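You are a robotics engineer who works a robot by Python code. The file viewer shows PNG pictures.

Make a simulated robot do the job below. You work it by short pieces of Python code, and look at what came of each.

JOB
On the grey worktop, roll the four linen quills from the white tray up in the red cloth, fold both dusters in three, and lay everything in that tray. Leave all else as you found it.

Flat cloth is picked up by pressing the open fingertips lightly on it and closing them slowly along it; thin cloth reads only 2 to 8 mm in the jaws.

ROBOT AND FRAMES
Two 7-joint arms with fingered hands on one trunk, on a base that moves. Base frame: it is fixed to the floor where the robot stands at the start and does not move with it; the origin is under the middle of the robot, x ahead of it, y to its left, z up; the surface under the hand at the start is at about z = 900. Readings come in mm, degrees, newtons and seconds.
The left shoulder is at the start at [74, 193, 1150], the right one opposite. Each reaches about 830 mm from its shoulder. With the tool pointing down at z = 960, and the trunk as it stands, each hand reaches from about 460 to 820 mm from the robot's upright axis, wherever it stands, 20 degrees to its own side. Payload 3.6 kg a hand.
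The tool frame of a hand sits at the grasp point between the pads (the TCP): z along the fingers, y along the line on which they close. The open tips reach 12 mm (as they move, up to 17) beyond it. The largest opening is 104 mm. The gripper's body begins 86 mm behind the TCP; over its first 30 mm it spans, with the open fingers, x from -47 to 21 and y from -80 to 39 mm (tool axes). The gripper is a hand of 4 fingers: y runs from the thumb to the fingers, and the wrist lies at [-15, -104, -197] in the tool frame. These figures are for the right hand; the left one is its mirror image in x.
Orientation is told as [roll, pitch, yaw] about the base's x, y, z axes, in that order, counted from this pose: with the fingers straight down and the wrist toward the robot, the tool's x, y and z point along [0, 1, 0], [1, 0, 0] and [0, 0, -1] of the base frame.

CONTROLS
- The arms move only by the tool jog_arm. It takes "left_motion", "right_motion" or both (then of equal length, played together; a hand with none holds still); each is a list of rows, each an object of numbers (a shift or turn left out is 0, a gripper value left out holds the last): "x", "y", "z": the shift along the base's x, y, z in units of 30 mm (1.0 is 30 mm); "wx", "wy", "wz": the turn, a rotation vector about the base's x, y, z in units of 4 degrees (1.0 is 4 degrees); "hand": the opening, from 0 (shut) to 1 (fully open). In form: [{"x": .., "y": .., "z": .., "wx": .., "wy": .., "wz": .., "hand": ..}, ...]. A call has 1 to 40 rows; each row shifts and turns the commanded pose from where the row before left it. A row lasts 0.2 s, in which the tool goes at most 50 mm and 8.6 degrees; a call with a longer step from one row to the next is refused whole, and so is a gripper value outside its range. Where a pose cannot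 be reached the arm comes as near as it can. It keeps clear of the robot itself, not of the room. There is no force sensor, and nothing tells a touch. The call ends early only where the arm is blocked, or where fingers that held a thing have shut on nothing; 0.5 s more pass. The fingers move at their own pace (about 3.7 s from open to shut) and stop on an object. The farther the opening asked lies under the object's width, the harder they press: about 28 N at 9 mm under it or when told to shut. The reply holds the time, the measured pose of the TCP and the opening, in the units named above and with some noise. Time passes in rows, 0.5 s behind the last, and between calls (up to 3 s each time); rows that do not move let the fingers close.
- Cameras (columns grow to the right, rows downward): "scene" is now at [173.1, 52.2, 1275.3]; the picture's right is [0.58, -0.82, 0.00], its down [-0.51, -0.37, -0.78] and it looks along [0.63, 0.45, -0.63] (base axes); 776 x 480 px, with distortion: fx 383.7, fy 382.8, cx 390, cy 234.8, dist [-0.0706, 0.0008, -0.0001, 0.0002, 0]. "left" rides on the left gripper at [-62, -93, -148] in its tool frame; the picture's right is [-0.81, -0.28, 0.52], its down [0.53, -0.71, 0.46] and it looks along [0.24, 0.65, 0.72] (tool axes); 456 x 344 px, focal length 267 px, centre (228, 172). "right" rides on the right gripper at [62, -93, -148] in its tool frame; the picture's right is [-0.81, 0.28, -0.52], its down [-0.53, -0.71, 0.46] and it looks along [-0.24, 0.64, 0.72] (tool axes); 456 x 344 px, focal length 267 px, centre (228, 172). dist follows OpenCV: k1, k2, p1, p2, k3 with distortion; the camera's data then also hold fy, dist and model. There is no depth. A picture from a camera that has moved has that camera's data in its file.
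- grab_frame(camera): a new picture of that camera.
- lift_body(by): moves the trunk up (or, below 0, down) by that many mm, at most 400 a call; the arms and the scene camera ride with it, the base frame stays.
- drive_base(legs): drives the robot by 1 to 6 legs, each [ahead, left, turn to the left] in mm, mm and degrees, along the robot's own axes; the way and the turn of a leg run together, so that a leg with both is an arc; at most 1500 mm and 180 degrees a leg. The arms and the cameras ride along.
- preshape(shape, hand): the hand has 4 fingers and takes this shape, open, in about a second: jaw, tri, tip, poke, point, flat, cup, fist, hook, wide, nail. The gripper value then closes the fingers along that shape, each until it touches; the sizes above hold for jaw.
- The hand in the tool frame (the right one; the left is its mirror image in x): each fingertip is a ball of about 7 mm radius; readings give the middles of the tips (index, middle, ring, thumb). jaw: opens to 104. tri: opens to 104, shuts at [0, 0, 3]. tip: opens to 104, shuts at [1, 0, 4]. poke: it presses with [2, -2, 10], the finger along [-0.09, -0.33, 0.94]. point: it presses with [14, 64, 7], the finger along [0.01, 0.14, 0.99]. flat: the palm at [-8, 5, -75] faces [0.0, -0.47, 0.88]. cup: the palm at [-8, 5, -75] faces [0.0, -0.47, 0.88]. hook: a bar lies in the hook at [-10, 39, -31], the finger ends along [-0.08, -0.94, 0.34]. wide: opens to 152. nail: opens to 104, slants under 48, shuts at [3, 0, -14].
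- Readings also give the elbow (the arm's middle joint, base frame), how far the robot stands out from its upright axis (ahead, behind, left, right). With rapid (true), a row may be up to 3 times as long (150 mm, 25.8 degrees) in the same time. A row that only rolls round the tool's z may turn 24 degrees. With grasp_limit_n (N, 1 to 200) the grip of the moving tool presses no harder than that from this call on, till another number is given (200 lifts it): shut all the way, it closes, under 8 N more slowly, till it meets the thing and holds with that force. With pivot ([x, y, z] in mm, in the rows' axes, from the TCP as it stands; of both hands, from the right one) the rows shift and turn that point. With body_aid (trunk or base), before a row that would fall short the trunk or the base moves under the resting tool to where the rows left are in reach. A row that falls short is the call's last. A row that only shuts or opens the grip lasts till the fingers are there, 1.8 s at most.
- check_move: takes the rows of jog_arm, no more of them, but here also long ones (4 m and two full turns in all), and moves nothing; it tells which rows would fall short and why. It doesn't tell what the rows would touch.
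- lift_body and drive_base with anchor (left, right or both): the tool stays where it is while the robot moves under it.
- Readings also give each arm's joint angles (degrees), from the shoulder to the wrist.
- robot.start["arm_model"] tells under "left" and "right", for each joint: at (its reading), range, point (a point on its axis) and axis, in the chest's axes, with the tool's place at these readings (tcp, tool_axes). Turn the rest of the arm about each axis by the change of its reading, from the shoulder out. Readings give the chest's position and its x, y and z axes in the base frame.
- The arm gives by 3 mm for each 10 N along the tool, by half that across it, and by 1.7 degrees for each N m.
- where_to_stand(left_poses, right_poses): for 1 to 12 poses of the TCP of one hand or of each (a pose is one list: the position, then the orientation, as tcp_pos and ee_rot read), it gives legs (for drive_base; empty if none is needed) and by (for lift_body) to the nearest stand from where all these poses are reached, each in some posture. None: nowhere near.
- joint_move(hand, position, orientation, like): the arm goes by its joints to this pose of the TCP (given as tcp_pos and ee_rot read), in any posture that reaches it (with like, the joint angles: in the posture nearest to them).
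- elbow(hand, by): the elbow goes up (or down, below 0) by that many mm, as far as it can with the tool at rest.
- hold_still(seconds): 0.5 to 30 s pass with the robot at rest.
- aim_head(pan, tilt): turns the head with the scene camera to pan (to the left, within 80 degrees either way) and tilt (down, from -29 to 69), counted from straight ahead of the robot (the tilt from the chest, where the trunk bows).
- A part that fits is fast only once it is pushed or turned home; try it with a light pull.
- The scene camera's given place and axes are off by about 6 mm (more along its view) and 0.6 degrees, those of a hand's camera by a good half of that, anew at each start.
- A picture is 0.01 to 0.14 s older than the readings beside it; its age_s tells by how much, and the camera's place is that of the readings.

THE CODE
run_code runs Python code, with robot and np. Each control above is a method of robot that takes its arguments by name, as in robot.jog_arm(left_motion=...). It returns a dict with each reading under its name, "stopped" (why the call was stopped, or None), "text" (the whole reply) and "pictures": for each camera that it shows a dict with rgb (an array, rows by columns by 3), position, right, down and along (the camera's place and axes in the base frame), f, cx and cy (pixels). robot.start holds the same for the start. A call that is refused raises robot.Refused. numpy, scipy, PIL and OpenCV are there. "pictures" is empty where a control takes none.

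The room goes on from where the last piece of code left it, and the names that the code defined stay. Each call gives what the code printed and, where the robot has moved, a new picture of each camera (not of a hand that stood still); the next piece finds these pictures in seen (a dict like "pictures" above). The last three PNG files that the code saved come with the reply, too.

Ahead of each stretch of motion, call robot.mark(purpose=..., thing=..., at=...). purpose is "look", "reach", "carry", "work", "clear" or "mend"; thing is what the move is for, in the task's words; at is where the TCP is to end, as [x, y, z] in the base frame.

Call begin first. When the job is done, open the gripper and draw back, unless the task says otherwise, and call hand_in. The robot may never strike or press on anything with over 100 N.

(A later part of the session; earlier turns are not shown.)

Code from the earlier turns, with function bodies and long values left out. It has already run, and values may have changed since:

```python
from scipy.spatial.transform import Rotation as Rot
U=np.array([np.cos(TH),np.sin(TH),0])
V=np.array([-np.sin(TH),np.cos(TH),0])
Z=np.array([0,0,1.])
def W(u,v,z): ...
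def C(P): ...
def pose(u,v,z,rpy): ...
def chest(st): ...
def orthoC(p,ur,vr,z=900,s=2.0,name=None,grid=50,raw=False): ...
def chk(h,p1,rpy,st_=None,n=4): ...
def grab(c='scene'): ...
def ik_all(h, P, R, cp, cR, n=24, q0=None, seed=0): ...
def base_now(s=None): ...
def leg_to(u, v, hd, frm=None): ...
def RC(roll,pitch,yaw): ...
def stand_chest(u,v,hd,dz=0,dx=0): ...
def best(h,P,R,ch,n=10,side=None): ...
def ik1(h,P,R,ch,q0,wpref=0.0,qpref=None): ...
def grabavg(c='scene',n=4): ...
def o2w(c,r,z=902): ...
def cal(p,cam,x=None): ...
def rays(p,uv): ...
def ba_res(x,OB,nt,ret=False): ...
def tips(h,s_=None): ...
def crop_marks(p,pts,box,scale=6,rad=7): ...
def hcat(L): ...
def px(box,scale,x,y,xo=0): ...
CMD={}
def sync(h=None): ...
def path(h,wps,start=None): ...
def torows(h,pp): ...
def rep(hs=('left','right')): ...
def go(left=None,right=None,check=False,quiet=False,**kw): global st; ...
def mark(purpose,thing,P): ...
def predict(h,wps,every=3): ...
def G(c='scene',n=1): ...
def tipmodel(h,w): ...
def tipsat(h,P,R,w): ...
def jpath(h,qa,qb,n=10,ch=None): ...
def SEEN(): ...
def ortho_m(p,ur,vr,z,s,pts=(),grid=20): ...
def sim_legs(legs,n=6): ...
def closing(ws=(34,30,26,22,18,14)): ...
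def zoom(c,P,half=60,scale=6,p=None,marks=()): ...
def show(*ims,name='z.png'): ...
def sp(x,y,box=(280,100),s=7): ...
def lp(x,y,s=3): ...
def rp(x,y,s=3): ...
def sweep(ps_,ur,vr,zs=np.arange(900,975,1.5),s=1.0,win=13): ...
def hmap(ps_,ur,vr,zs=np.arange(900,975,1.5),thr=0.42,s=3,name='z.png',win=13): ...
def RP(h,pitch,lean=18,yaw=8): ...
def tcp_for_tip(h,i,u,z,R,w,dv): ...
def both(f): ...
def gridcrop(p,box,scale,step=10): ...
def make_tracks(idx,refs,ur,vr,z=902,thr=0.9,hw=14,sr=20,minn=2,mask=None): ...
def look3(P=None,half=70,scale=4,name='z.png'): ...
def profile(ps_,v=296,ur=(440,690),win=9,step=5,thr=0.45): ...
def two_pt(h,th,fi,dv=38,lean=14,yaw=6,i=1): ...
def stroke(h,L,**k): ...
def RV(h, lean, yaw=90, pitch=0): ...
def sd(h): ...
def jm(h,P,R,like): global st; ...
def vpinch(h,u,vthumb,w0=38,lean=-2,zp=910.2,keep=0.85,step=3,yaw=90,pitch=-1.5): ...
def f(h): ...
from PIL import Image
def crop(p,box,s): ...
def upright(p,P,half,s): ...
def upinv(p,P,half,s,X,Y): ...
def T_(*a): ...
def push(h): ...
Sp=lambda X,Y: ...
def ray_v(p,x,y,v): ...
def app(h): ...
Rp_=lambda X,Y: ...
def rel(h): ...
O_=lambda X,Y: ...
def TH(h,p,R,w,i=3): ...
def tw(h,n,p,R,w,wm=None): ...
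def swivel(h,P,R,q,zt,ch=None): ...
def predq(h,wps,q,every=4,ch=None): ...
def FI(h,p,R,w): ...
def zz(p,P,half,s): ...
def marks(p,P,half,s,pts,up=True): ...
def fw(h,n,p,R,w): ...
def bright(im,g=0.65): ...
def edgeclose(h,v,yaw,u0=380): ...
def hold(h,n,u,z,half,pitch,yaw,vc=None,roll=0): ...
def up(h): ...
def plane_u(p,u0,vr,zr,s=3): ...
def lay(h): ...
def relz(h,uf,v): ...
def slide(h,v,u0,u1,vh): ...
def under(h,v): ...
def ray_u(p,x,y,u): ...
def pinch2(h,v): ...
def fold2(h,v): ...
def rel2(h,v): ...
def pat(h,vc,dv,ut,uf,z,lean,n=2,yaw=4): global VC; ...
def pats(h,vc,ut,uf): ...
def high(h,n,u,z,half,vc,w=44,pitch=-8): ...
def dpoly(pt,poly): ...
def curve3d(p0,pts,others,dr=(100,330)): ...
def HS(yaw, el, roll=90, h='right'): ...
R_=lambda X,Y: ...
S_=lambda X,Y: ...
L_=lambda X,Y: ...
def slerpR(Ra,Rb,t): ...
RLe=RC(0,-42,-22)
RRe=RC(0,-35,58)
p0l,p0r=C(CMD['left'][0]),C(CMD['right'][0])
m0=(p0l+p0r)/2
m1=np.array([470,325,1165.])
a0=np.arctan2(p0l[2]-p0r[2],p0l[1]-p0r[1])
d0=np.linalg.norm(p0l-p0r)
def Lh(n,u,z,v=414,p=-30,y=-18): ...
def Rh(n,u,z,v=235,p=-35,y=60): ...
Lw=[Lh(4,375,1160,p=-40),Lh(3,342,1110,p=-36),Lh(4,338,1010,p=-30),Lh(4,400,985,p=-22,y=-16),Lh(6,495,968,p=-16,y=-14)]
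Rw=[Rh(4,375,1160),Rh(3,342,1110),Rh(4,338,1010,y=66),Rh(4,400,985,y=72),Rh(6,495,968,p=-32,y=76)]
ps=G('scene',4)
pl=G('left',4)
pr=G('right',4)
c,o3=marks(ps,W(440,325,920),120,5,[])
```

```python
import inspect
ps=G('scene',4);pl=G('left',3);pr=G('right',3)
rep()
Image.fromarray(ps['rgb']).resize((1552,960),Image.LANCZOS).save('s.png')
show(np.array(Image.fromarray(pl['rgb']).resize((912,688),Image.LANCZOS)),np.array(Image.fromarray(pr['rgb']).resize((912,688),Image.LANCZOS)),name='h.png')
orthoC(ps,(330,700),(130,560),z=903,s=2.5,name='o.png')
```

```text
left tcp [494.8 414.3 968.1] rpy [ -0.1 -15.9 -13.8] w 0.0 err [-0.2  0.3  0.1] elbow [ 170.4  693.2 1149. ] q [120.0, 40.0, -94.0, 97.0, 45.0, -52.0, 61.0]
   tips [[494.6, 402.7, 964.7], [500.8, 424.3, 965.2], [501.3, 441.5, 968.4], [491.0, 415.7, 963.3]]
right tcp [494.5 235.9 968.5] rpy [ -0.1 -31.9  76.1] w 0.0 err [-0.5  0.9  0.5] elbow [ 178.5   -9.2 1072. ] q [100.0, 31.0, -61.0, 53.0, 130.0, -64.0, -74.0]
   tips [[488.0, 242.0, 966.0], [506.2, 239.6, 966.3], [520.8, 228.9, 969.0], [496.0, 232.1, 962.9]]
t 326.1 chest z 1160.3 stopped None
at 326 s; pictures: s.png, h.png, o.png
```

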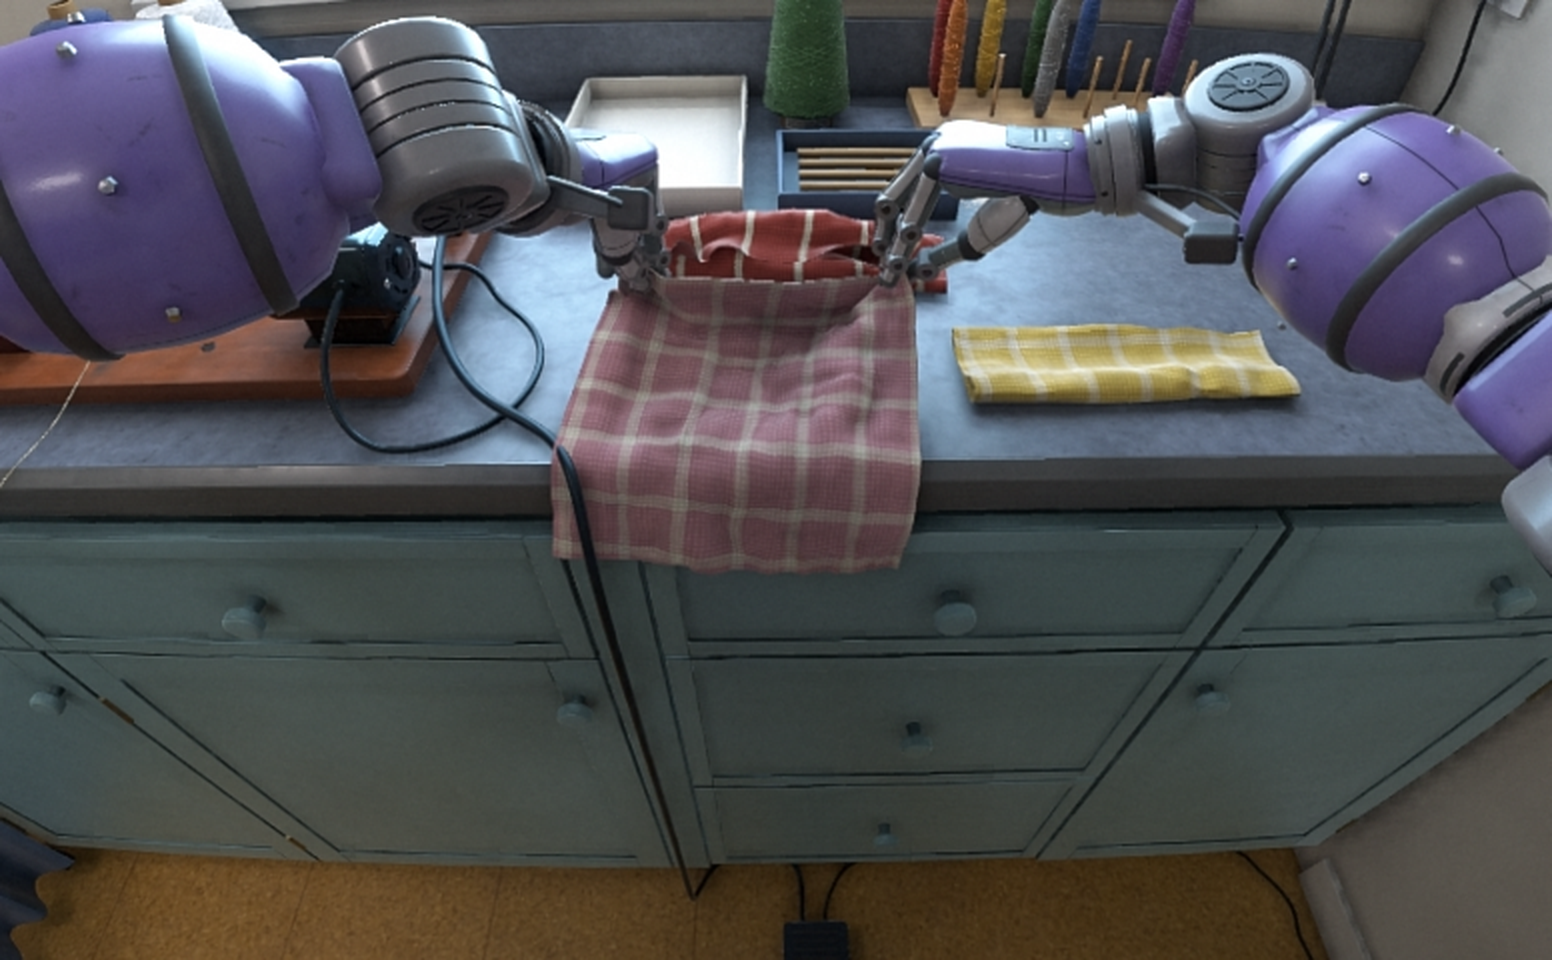

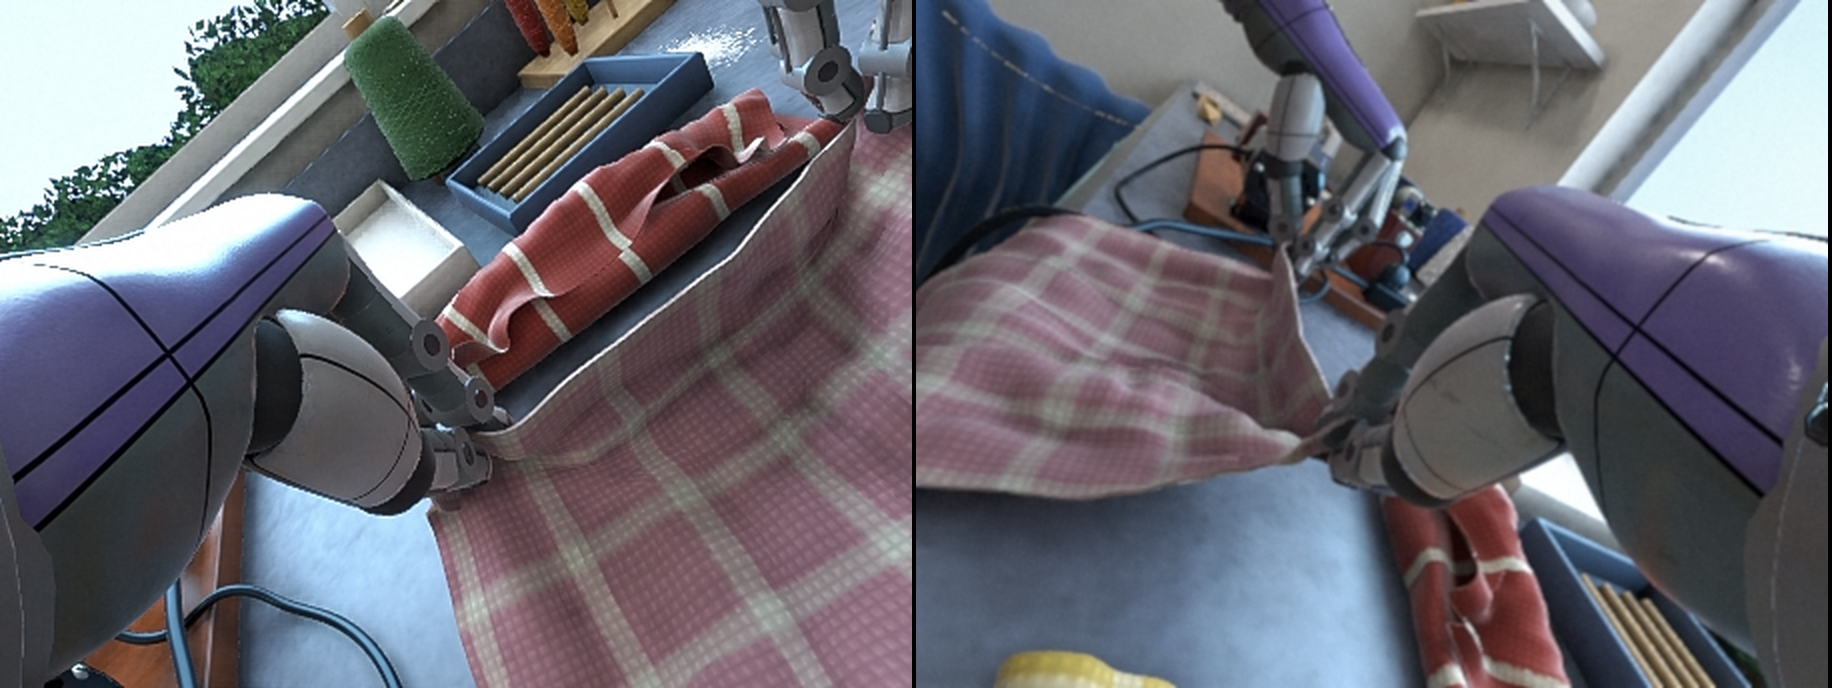

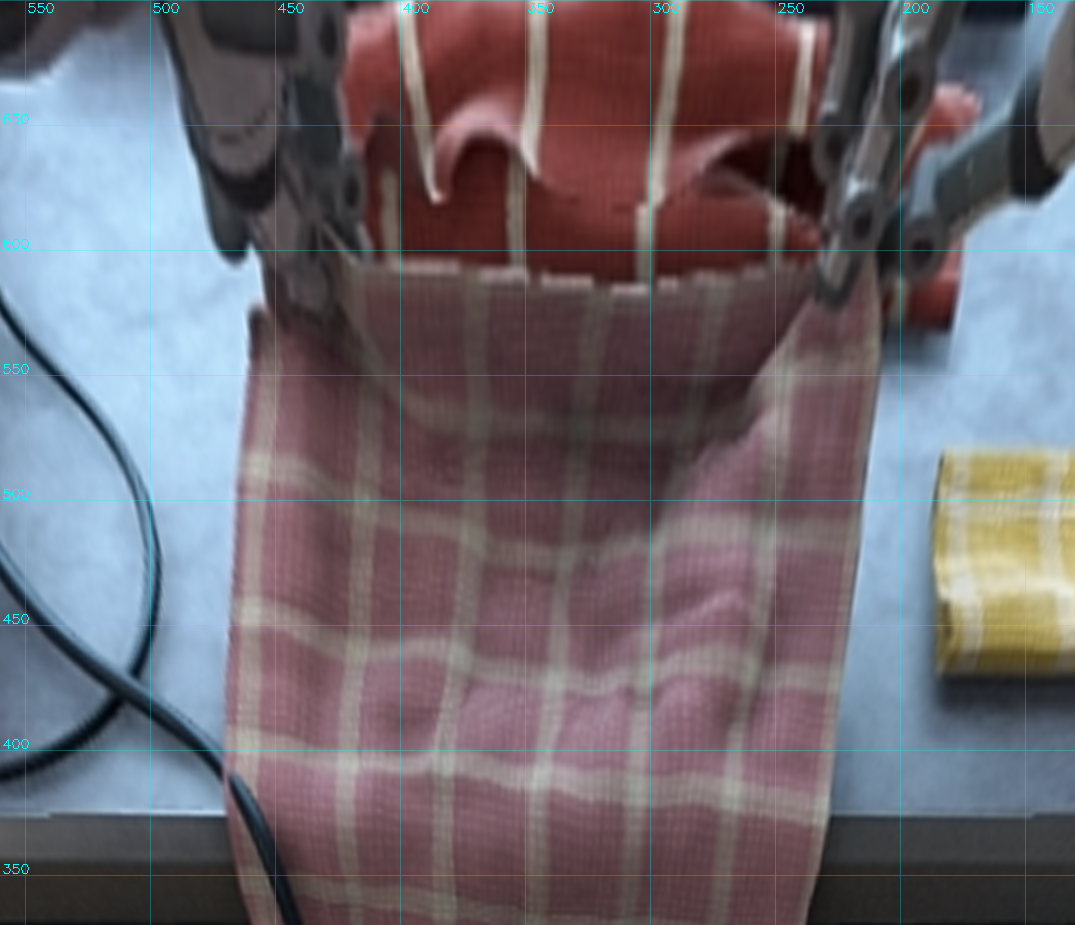

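```python
B=np.column_stack([U,V,Z])
def RF(phi,tilt,yaw=0):
    a=np.radians(phi)
    s=np.array([-np.cos(a),0,-np.sin(a)]);n=np.array([-np.sin(a),0,np.cos(a)]);t=np.array([0,1.,0])
    M=np.column_stack([s,n,t])
    return B@Rot.from_euler('z',yaw,degrees=True).as_matrix()@Rot.from_euler('x',-tilt,degrees=True).as_matrix()@M
print((B.T@RF(0,58,-14)).round(2).T, (B.T@CMD['right'][1]).round(2).T)
wp=[(8,W(538,240,975),RF(45,42,-15),0),(5,W(490,240,975),RF(75,40,-18),0),(5,W(452,240,950),RF(95,38,-20),0),(4,W(440,240,926),RF(105,38,-20),0)]
predict('right',wp,2)
```

```text
[[-0.97  0.24  0.  ]
 [ 0.21  0.82  0.53]
 [ 0.13  0.51 -0.85]] [[-0.97  0.24 -0.  ]
 [ 0.21  0.82  0.53]
 [ 0.13  0.51 -0.85]]
0 [508.  236.  969.4] [102.0, 25.0, -59.0, 39.0, 131.0, -72.0, -85.0] 0.0 elb [ 193.6   20.2 1078.9] wr [ 482.4   41.2 1076.3]
2 [525.7 237.8 971.9] [109.0, 13.0, -53.0, 11.0, 128.0, -86.0, -106.0] 10.1 elb [ 216.5   83.4 1109.5] wr [ 500.1   39.2 1071.8]
3 [531.1 238.5 972.9] [108.0, 13.0, -50.0, 11.0, 126.0, -87.0, -111.0] 19.3 elb [ 216.5   83.6 1109.2] wr [ 500.1   39.5 1071.2]
4 [534.7 239.1 973.8] [108.0, 12.0, -47.0, 11.0, 123.0, -89.0, -116.0] 27.5 elb [ 216.5   83.8 1109. ] wr [ 500.1   39.9 1070.8]
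5 [536.8 239.6 974.4] [108.0, 12.0, -44.0, 11.0, 121.0, -91.0, -121.0] 34.8 elb [ 216.5   84.  1109. ] wr [ 500.1   40.3 1070.8]
6 [537.7 239.9 974.9] [108.0, 12.0, -42.0, 11.0, 118.0, -93.0, -126.0] 41.5 elb [ 216.6   84.3 1109.2] wr [ 500.3   40.7 1071.1]
7 [538. 240. 975.] [108.0, 12.0, -41.0, 11.0, 117.0, -94.0, -131.0] 47.8 elb [ 216.7   84.5 1109.5] wr [ 500.4   41.3 1071.8]
8 [534.4 240.  975. ] [108.0, 12.0, -40.0, 11.0, 114.0, -96.0, -136.0] 47.9 elb [ 217.3   85.9 1112.5] wr [ 501.6   43.9 1077.5]
9 [525.2 240.  975. ] [109.0, 11.0, -41.0, 11.0, 113.0, -99.0, -141.0] 43.9 elb [ 217.8   87.2 1115.2] wr [ 502.6   46.5 1082.8]
10 [513. 240. 975.] [109.0, 11.0, -43.0, 11.0, 112.0, -102.0, -146.0] 37.4 elb [ 218.3   88.7 1117.8] wr [ 503.5   49.4 1087.8]
11 [500.4 240.  975. ] [110.0, 11.0, -45.0, 11.0, 112.0, -104.0, -150.0] 30.1 elb [ 218.8   90.5 1120.4] wr [ 504.5   52.8 1092.8]
12 [490. 240. 975.] [111.0, 11.0, -47.0, 11.0, 111.0, -107.0, -155.0] 23.8 elb [ 219.3   92.6 1123.1] wr [ 505.5   56.9 1098. ]
13 [481.3 240.  973.3] [111.0, 11.0, -48.0, 11.0, 111.0, -108.0, -159.0] 17.7 elb [ 219.6   94.1 1123.9] wr [ 506.    59.8 1099.6]
14 [472.5 240.  968.8] [111.0, 10.0, -50.0, 11.0, 111.0, -109.0, -163.0] 11.6 elb [ 219.7   95.6 1123.3] wr [ 506.3   62.9 1098.5]
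15 [464.4 240.  962.7] [111.0, 10.0, -50.0, 11.0, 109.0, -110.0, -167.0] 5.7 elb [ 219.7   97.1 1121.6] wr [ 506.4   66.2 1095.6]
16 [457.3 240.  956.1] [111.0, 12.0, -69.0, 14.0, 126.0, -109.0, -170.0] 0.4 elb [ 218.8   92.7 1117.8] wr [ 506.2   69.5 1092.2]
18 [447.9 240.  944.4] [107.0, 20.0, -67.0, 32.0, 124.0, -103.0, -168.0] 0.0 elb [ 207.9   50.9 1098.3] wr [ 496.1   75.8 1088.4]
20 [441.6 240.  932.3] [105.0, 22.0, -65.0, 39.0, 120.0, -101.0, -170.0] 0.0 elb [ 202.6   39.5 1088.3] wr [ 489.    81.8 1083.3]
end [104.0, 22.0, -65.0, 41.0, 118.0, -101.0, -171.0] [ 201.1   37.3 1084.6] [ 486.6   84.9 1080.3]
at 326 s; pictures: none, as the robot has not moved
```

```python
print(base_now())
leg=leg_to(-163.6+42,326,-0.2);print(leg)
mark('work','pink duster',W(537,329,968))
st=robot.drive_base(legs=[[float(a) for a in leg]]);sync();rep();print(base_now())
ps=G('scene',4);pl=G('left',3);pr=G('right',3)
Image.fromarray(ps['rgb']).crop((200,60,600,330)).resize((1600,1080),Image.LANCZOS).save('s.png')
show(np.array(Image.fromarray(pl['rgb']).resize((912,688),Image.LANCZOS)),np.array(Image.fromarray(pr['rgb']).resize((912,688),Image.LANCZOS)),name='h.png')
orthoC(ps,(300,700),(130,560),z=903,s=2.5,name='o.png')
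```

```text
(-163.7, 322.3, -0.2)
[42.086828102156645, 3.8469338829147324, 0.0]
left tcp [536.6 417.8 969.1] rpy [ -0.1 -16.  -13.8] w 0.0 err [0. 0. 0.] elbow [ 212.   697.4 1149. ] q [120.0, 40.0, -94.0, 97.0, 45.0, -52.0, 61.0]
   tips [[536.3, 406.2, 965.7], [542.6, 427.8, 966.2], [543.1, 445.0, 969.4], [532.8, 419.2, 964.3]]
right tcp [536.  239.1 969.2] rpy [ -0.2 -31.9  76.1] w 0.0 err [0. 0. 0.] elbow [ 219.7   -7.  1072. ] q [100.0, 31.0, -61.0, 53.0, 130.0, -64.0, -74.0]
   tips [[529.5, 245.2, 966.7], [547.7, 242.8, 967.0], [562.3, 232.2, 969.7], [537.5, 235.4, 963.6]]
t 327.6 chest z 1160.4 stopped None
(-120.3, 328.1, -0.1)
at 328 s; pictures: scene, right, left, s.png, h.png, o.png
```

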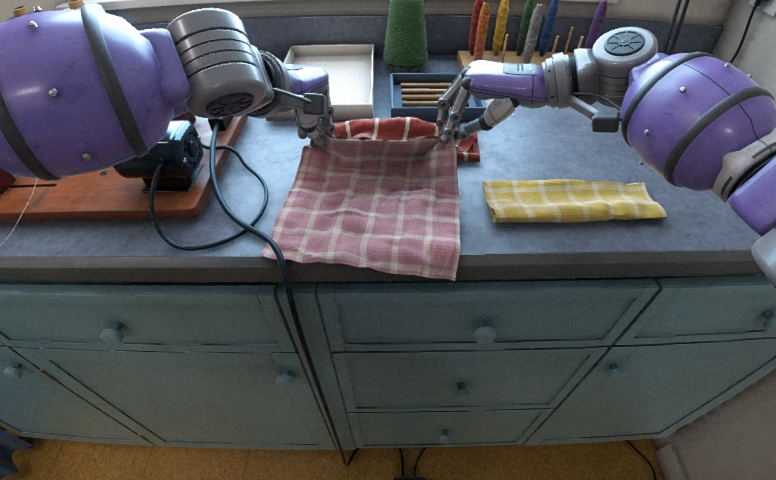

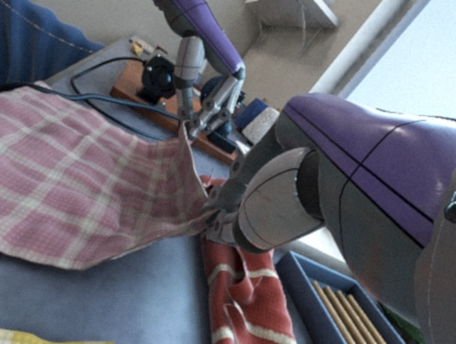

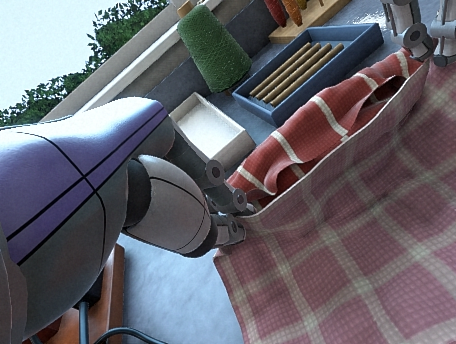

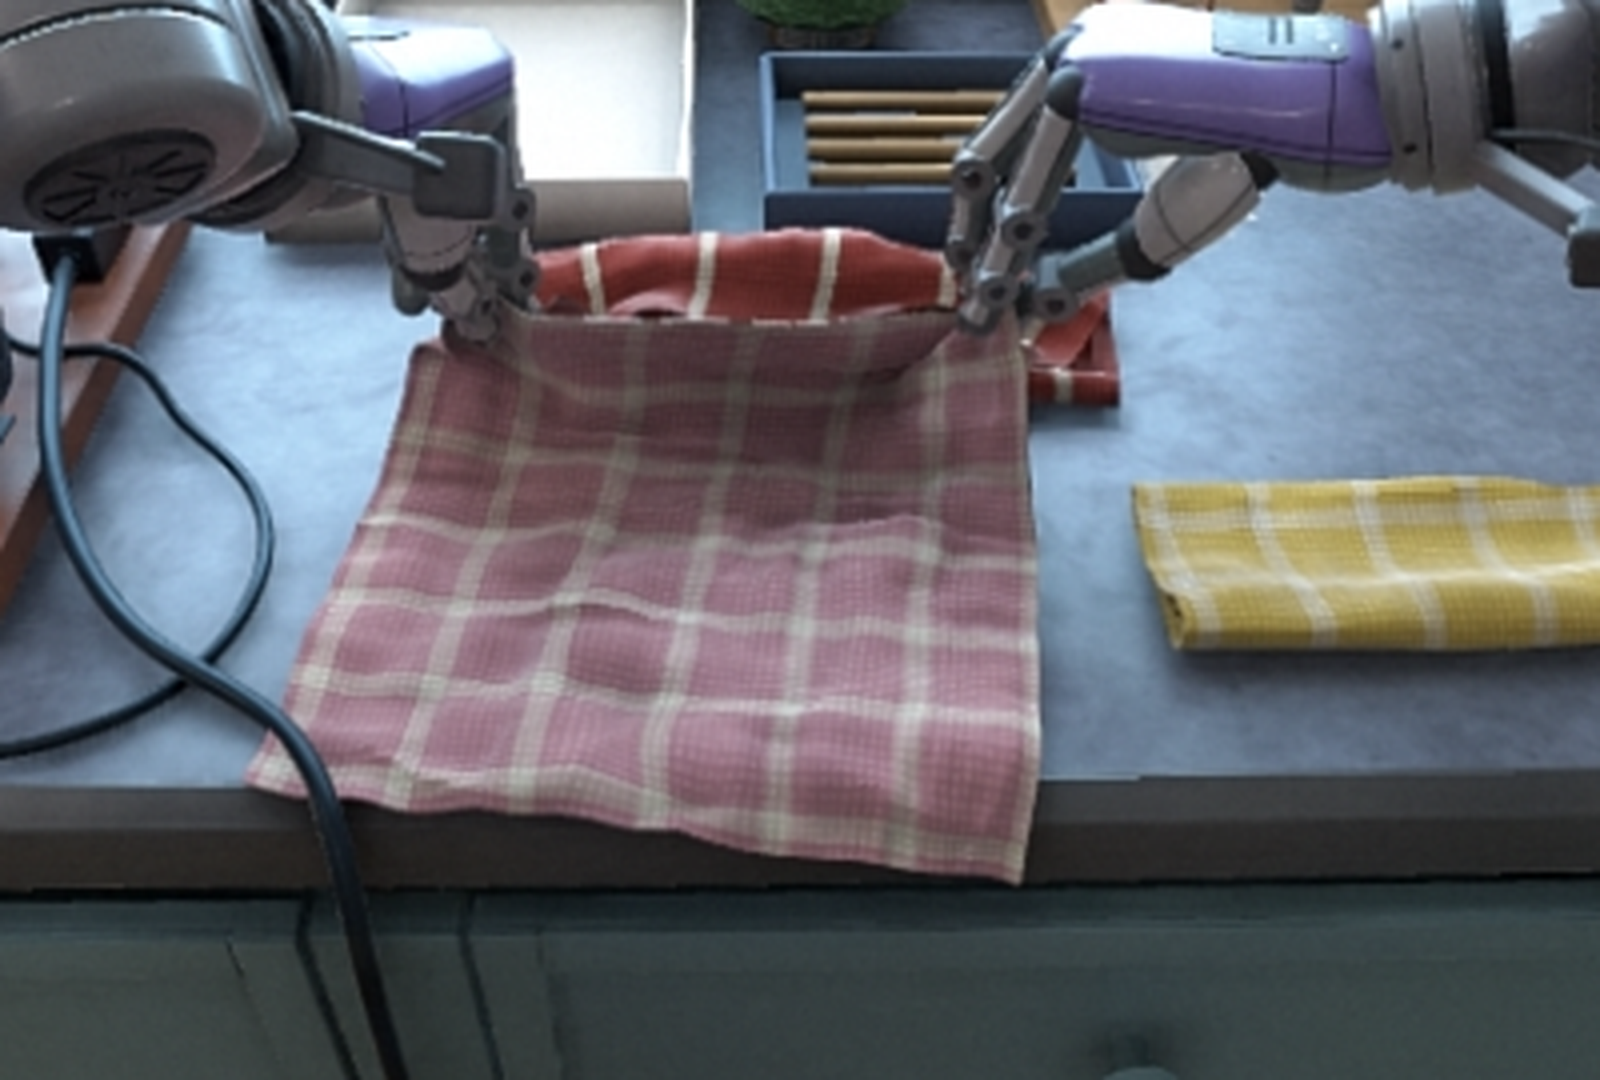

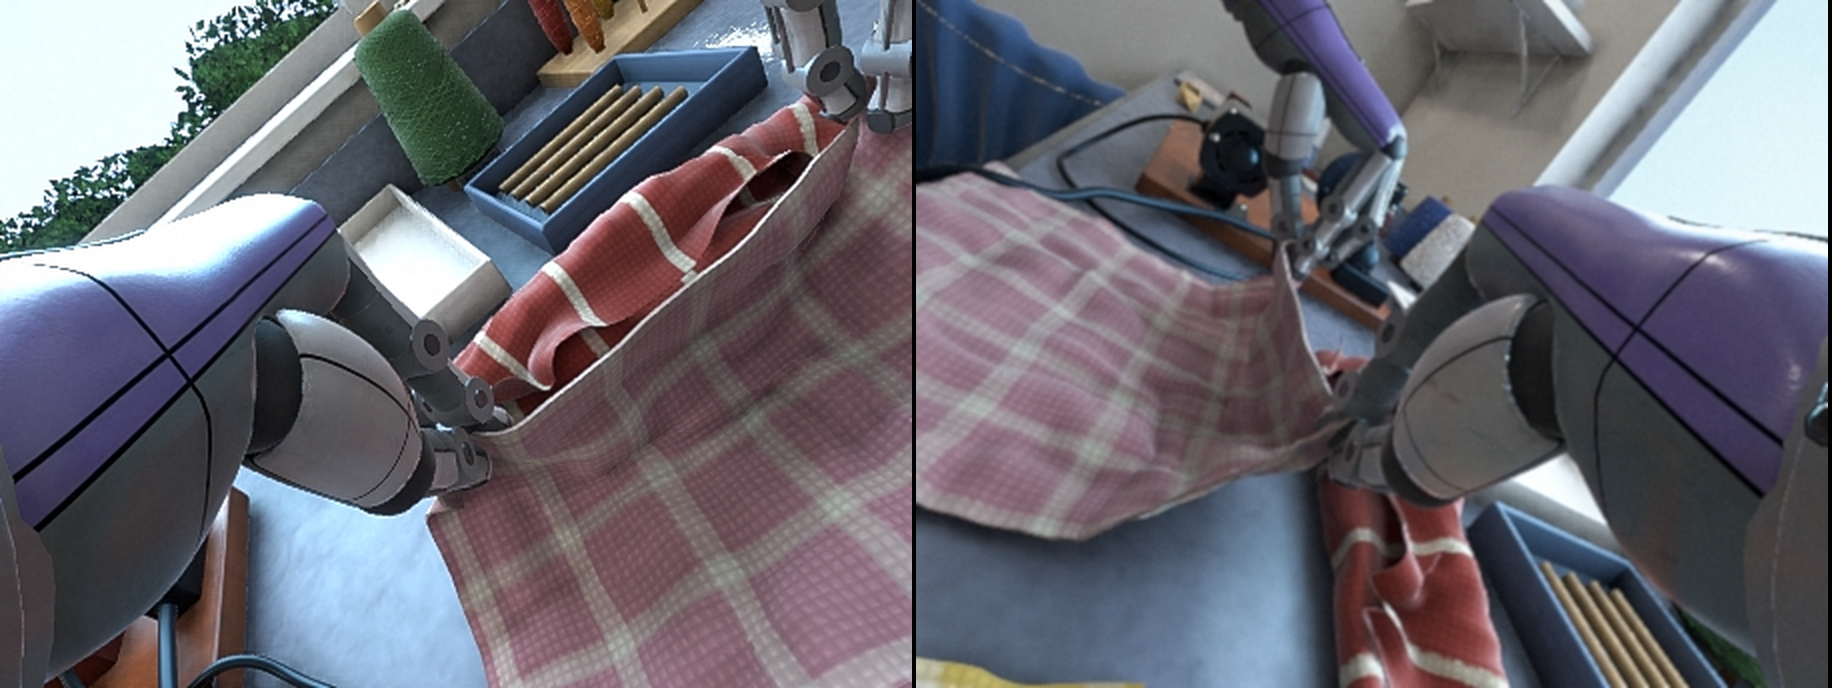

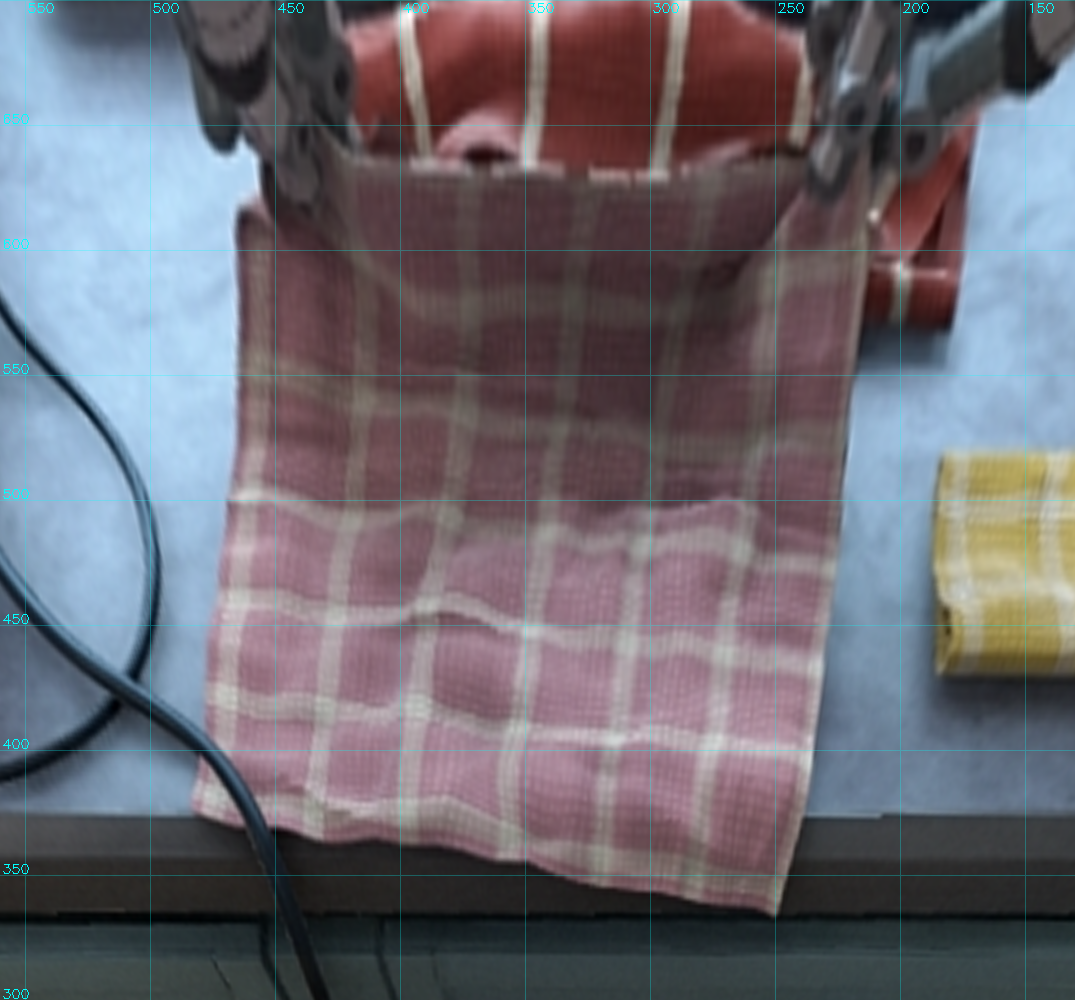

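```python
print('left corner',T_((ps,303.2,146.5),(pl,215.5,256.5)))
a,oa=marks(ps,W(530,420,960),30,12,[tips('left')[3],tips('left')[0]])
b,ob=marks(pl,W(530,420,960),70,5,[tips('left')[3],tips('left')[0]])
c,oc=marks(ps,W(535,240,960),30,12,[tips('right')[3],tips('right')[0]])
d,od=marks(pr,W(535,240,960),70,5,[tips('right')[3],tips('right')[0]])
show(bright(a,1.5),bright(b,1.5),name='a.png');show(bright(c,1.5),bright(d,1.5),name='b.png');print(oa,ob,oc,od)
wp=[(5,W(500,245,976),RF(32,50,-18),0),(4,W(474,250,960),RF(60,46,-20),0),(4,W(458,253,930),RF(84,44,-22),0)]
predict('right',wp,2)
```

```text
left corner (array([547.1, 447.1, 946.2]), array([[ 0.7,  0.3],
       [-1.4,  0.6]]))
(289, 114) (169, 169) (417, 111) (141, 156)
0 [528.5 240.3 972.5] [100.0, 31.0, -60.0, 53.0, 131.0, -67.0, -80.0] 0.0 elb [ 218.7   -6.9 1069.5] wr [ 503.    46.5 1081.3]
2 [513.9 242.6 975.6] [99.0, 31.0, -57.0, 52.0, 132.0, -73.0, -91.0] 0.0 elb [ 218.7   -4.5 1065.5] wr [ 503.8   44.3 1078.5]
4 [500. 245. 976.] [98.0, 30.0, -56.0, 51.0, 133.0, -80.0, -102.0] 0.0 elb [ 220.5    0.5 1063.2] wr [ 506.4   44.7 1075.4]
6 [486.1 247.6 970.6] [99.0, 29.0, -58.0, 50.0, 133.0, -85.0, -114.0] 0.0 elb [ 222.9    3.5 1066. ] wr [ 508.1   51.9 1076.5]
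8 [474. 250. 960.] [101.0, 29.0, -63.0, 50.0, 135.0, -89.0, -127.0] 0.0 elb [ 225.6    4.6 1073.3] wr [ 509.4   61.3 1074.7]
10 [464.9 251.7 947. ] [103.0, 30.0, -69.0, 52.0, 135.0, -89.0, -137.0] 0.0 elb [ 226.2    2.2 1079.9] wr [ 507.    72.6 1074.2]
12 [458. 253. 930.] [104.0, 30.0, -73.0, 54.0, 133.0, -90.0, -147.0] 0.0 elb [ 226.4    1.7 1081.8] wr [ 503.5   84.6 1070. ]
end [104.0, 30.0, -73.0, 54.0, 133.0, -90.0, -147.0] [ 226.4    1.7 1081.8] [ 503.5   84.6 1070. ]
at 328 s; pictures: a.png, b.png
```

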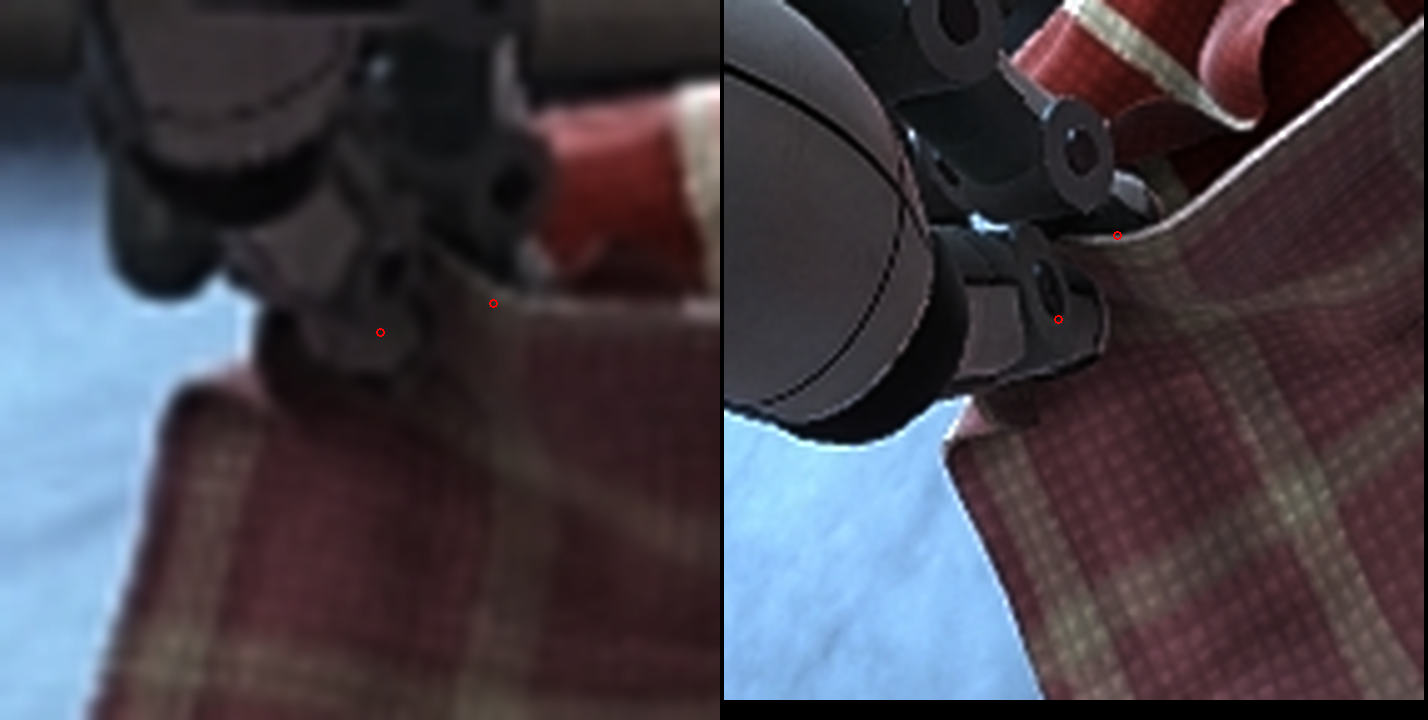

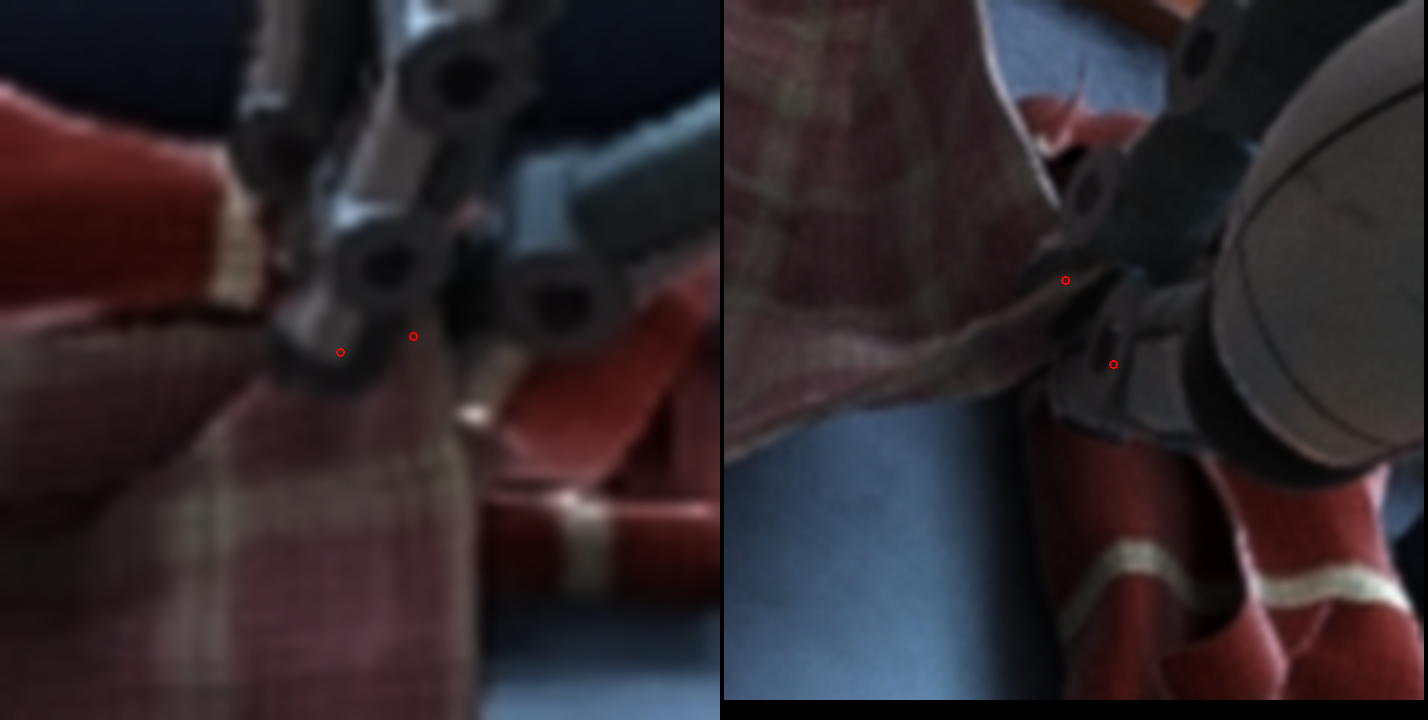

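```python
wl=[(4,W(524,426,966),RC(0,-16,-16),0),(4,W(503,433,950),RC(0,-17,-18),0),(4,W(489,437,922),RC(0,-18,-19),0)]
wr=[(4,W(506,243,970),RF(30,52,-18),0),(4,W(476,248,954),RF(58,48,-20),0),(4,W(457,251,923),RF(84,44,-22),0)]
mark('work','pink duster',W(473,344,922))
go(left=wl,right=wr)
ps=G('scene',4);pl=G('left',3);pr=G('right',3)
Image.fromarray(ps['rgb']).crop((200,60,600,330)).resize((1600,1080),Image.LANCZOS).save('s.png')
show(np.array(Image.fromarray(pl['rgb']).resize((912,688),Image.LANCZOS)),np.array(Image.fromarray(pr['rgb']).resize((912,688),Image.LANCZOS)),name='h.png')
orthoC(ps,(300,700),(130,560),z=905,s=2.5,name='o.png')
```

```text
left tcp [489.7 437.2 922.2] rpy [ -0.1 -18.1 -19. ] w 0.0 err [0.7 0.2 0.2] elbow [ 177.   737.8 1119. ] q [112.0, 50.0, -94.0, 109.0, 34.0, -47.0, 64.0]
   tips [[488.6, 425.6, 918.9], [496.7, 446.6, 919.4], [498.6, 463.7, 922.5], [486.2, 438.9, 917.3]]
right tcp [457.4 251.1 922.2] rpy [-46.   -4.3 154. ] w 0.0 err [ 0.4  0.1 -0.8] elbow [ 223.1   10.6 1054. ] q [97.0, 28.0, -58.0, 54.0, 121.0, -94.0, -144.0]
   tips [[454.6, 249.6, 914.1], [458.7, 262.9, 926.4], [467.0, 267.0, 942.1], [464.2, 252.1, 921.4]]
t 330.5 chest z 1160.5 stopped None
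at 330 s; pictures: scene, right, left, s.png, h.png, o.png
```

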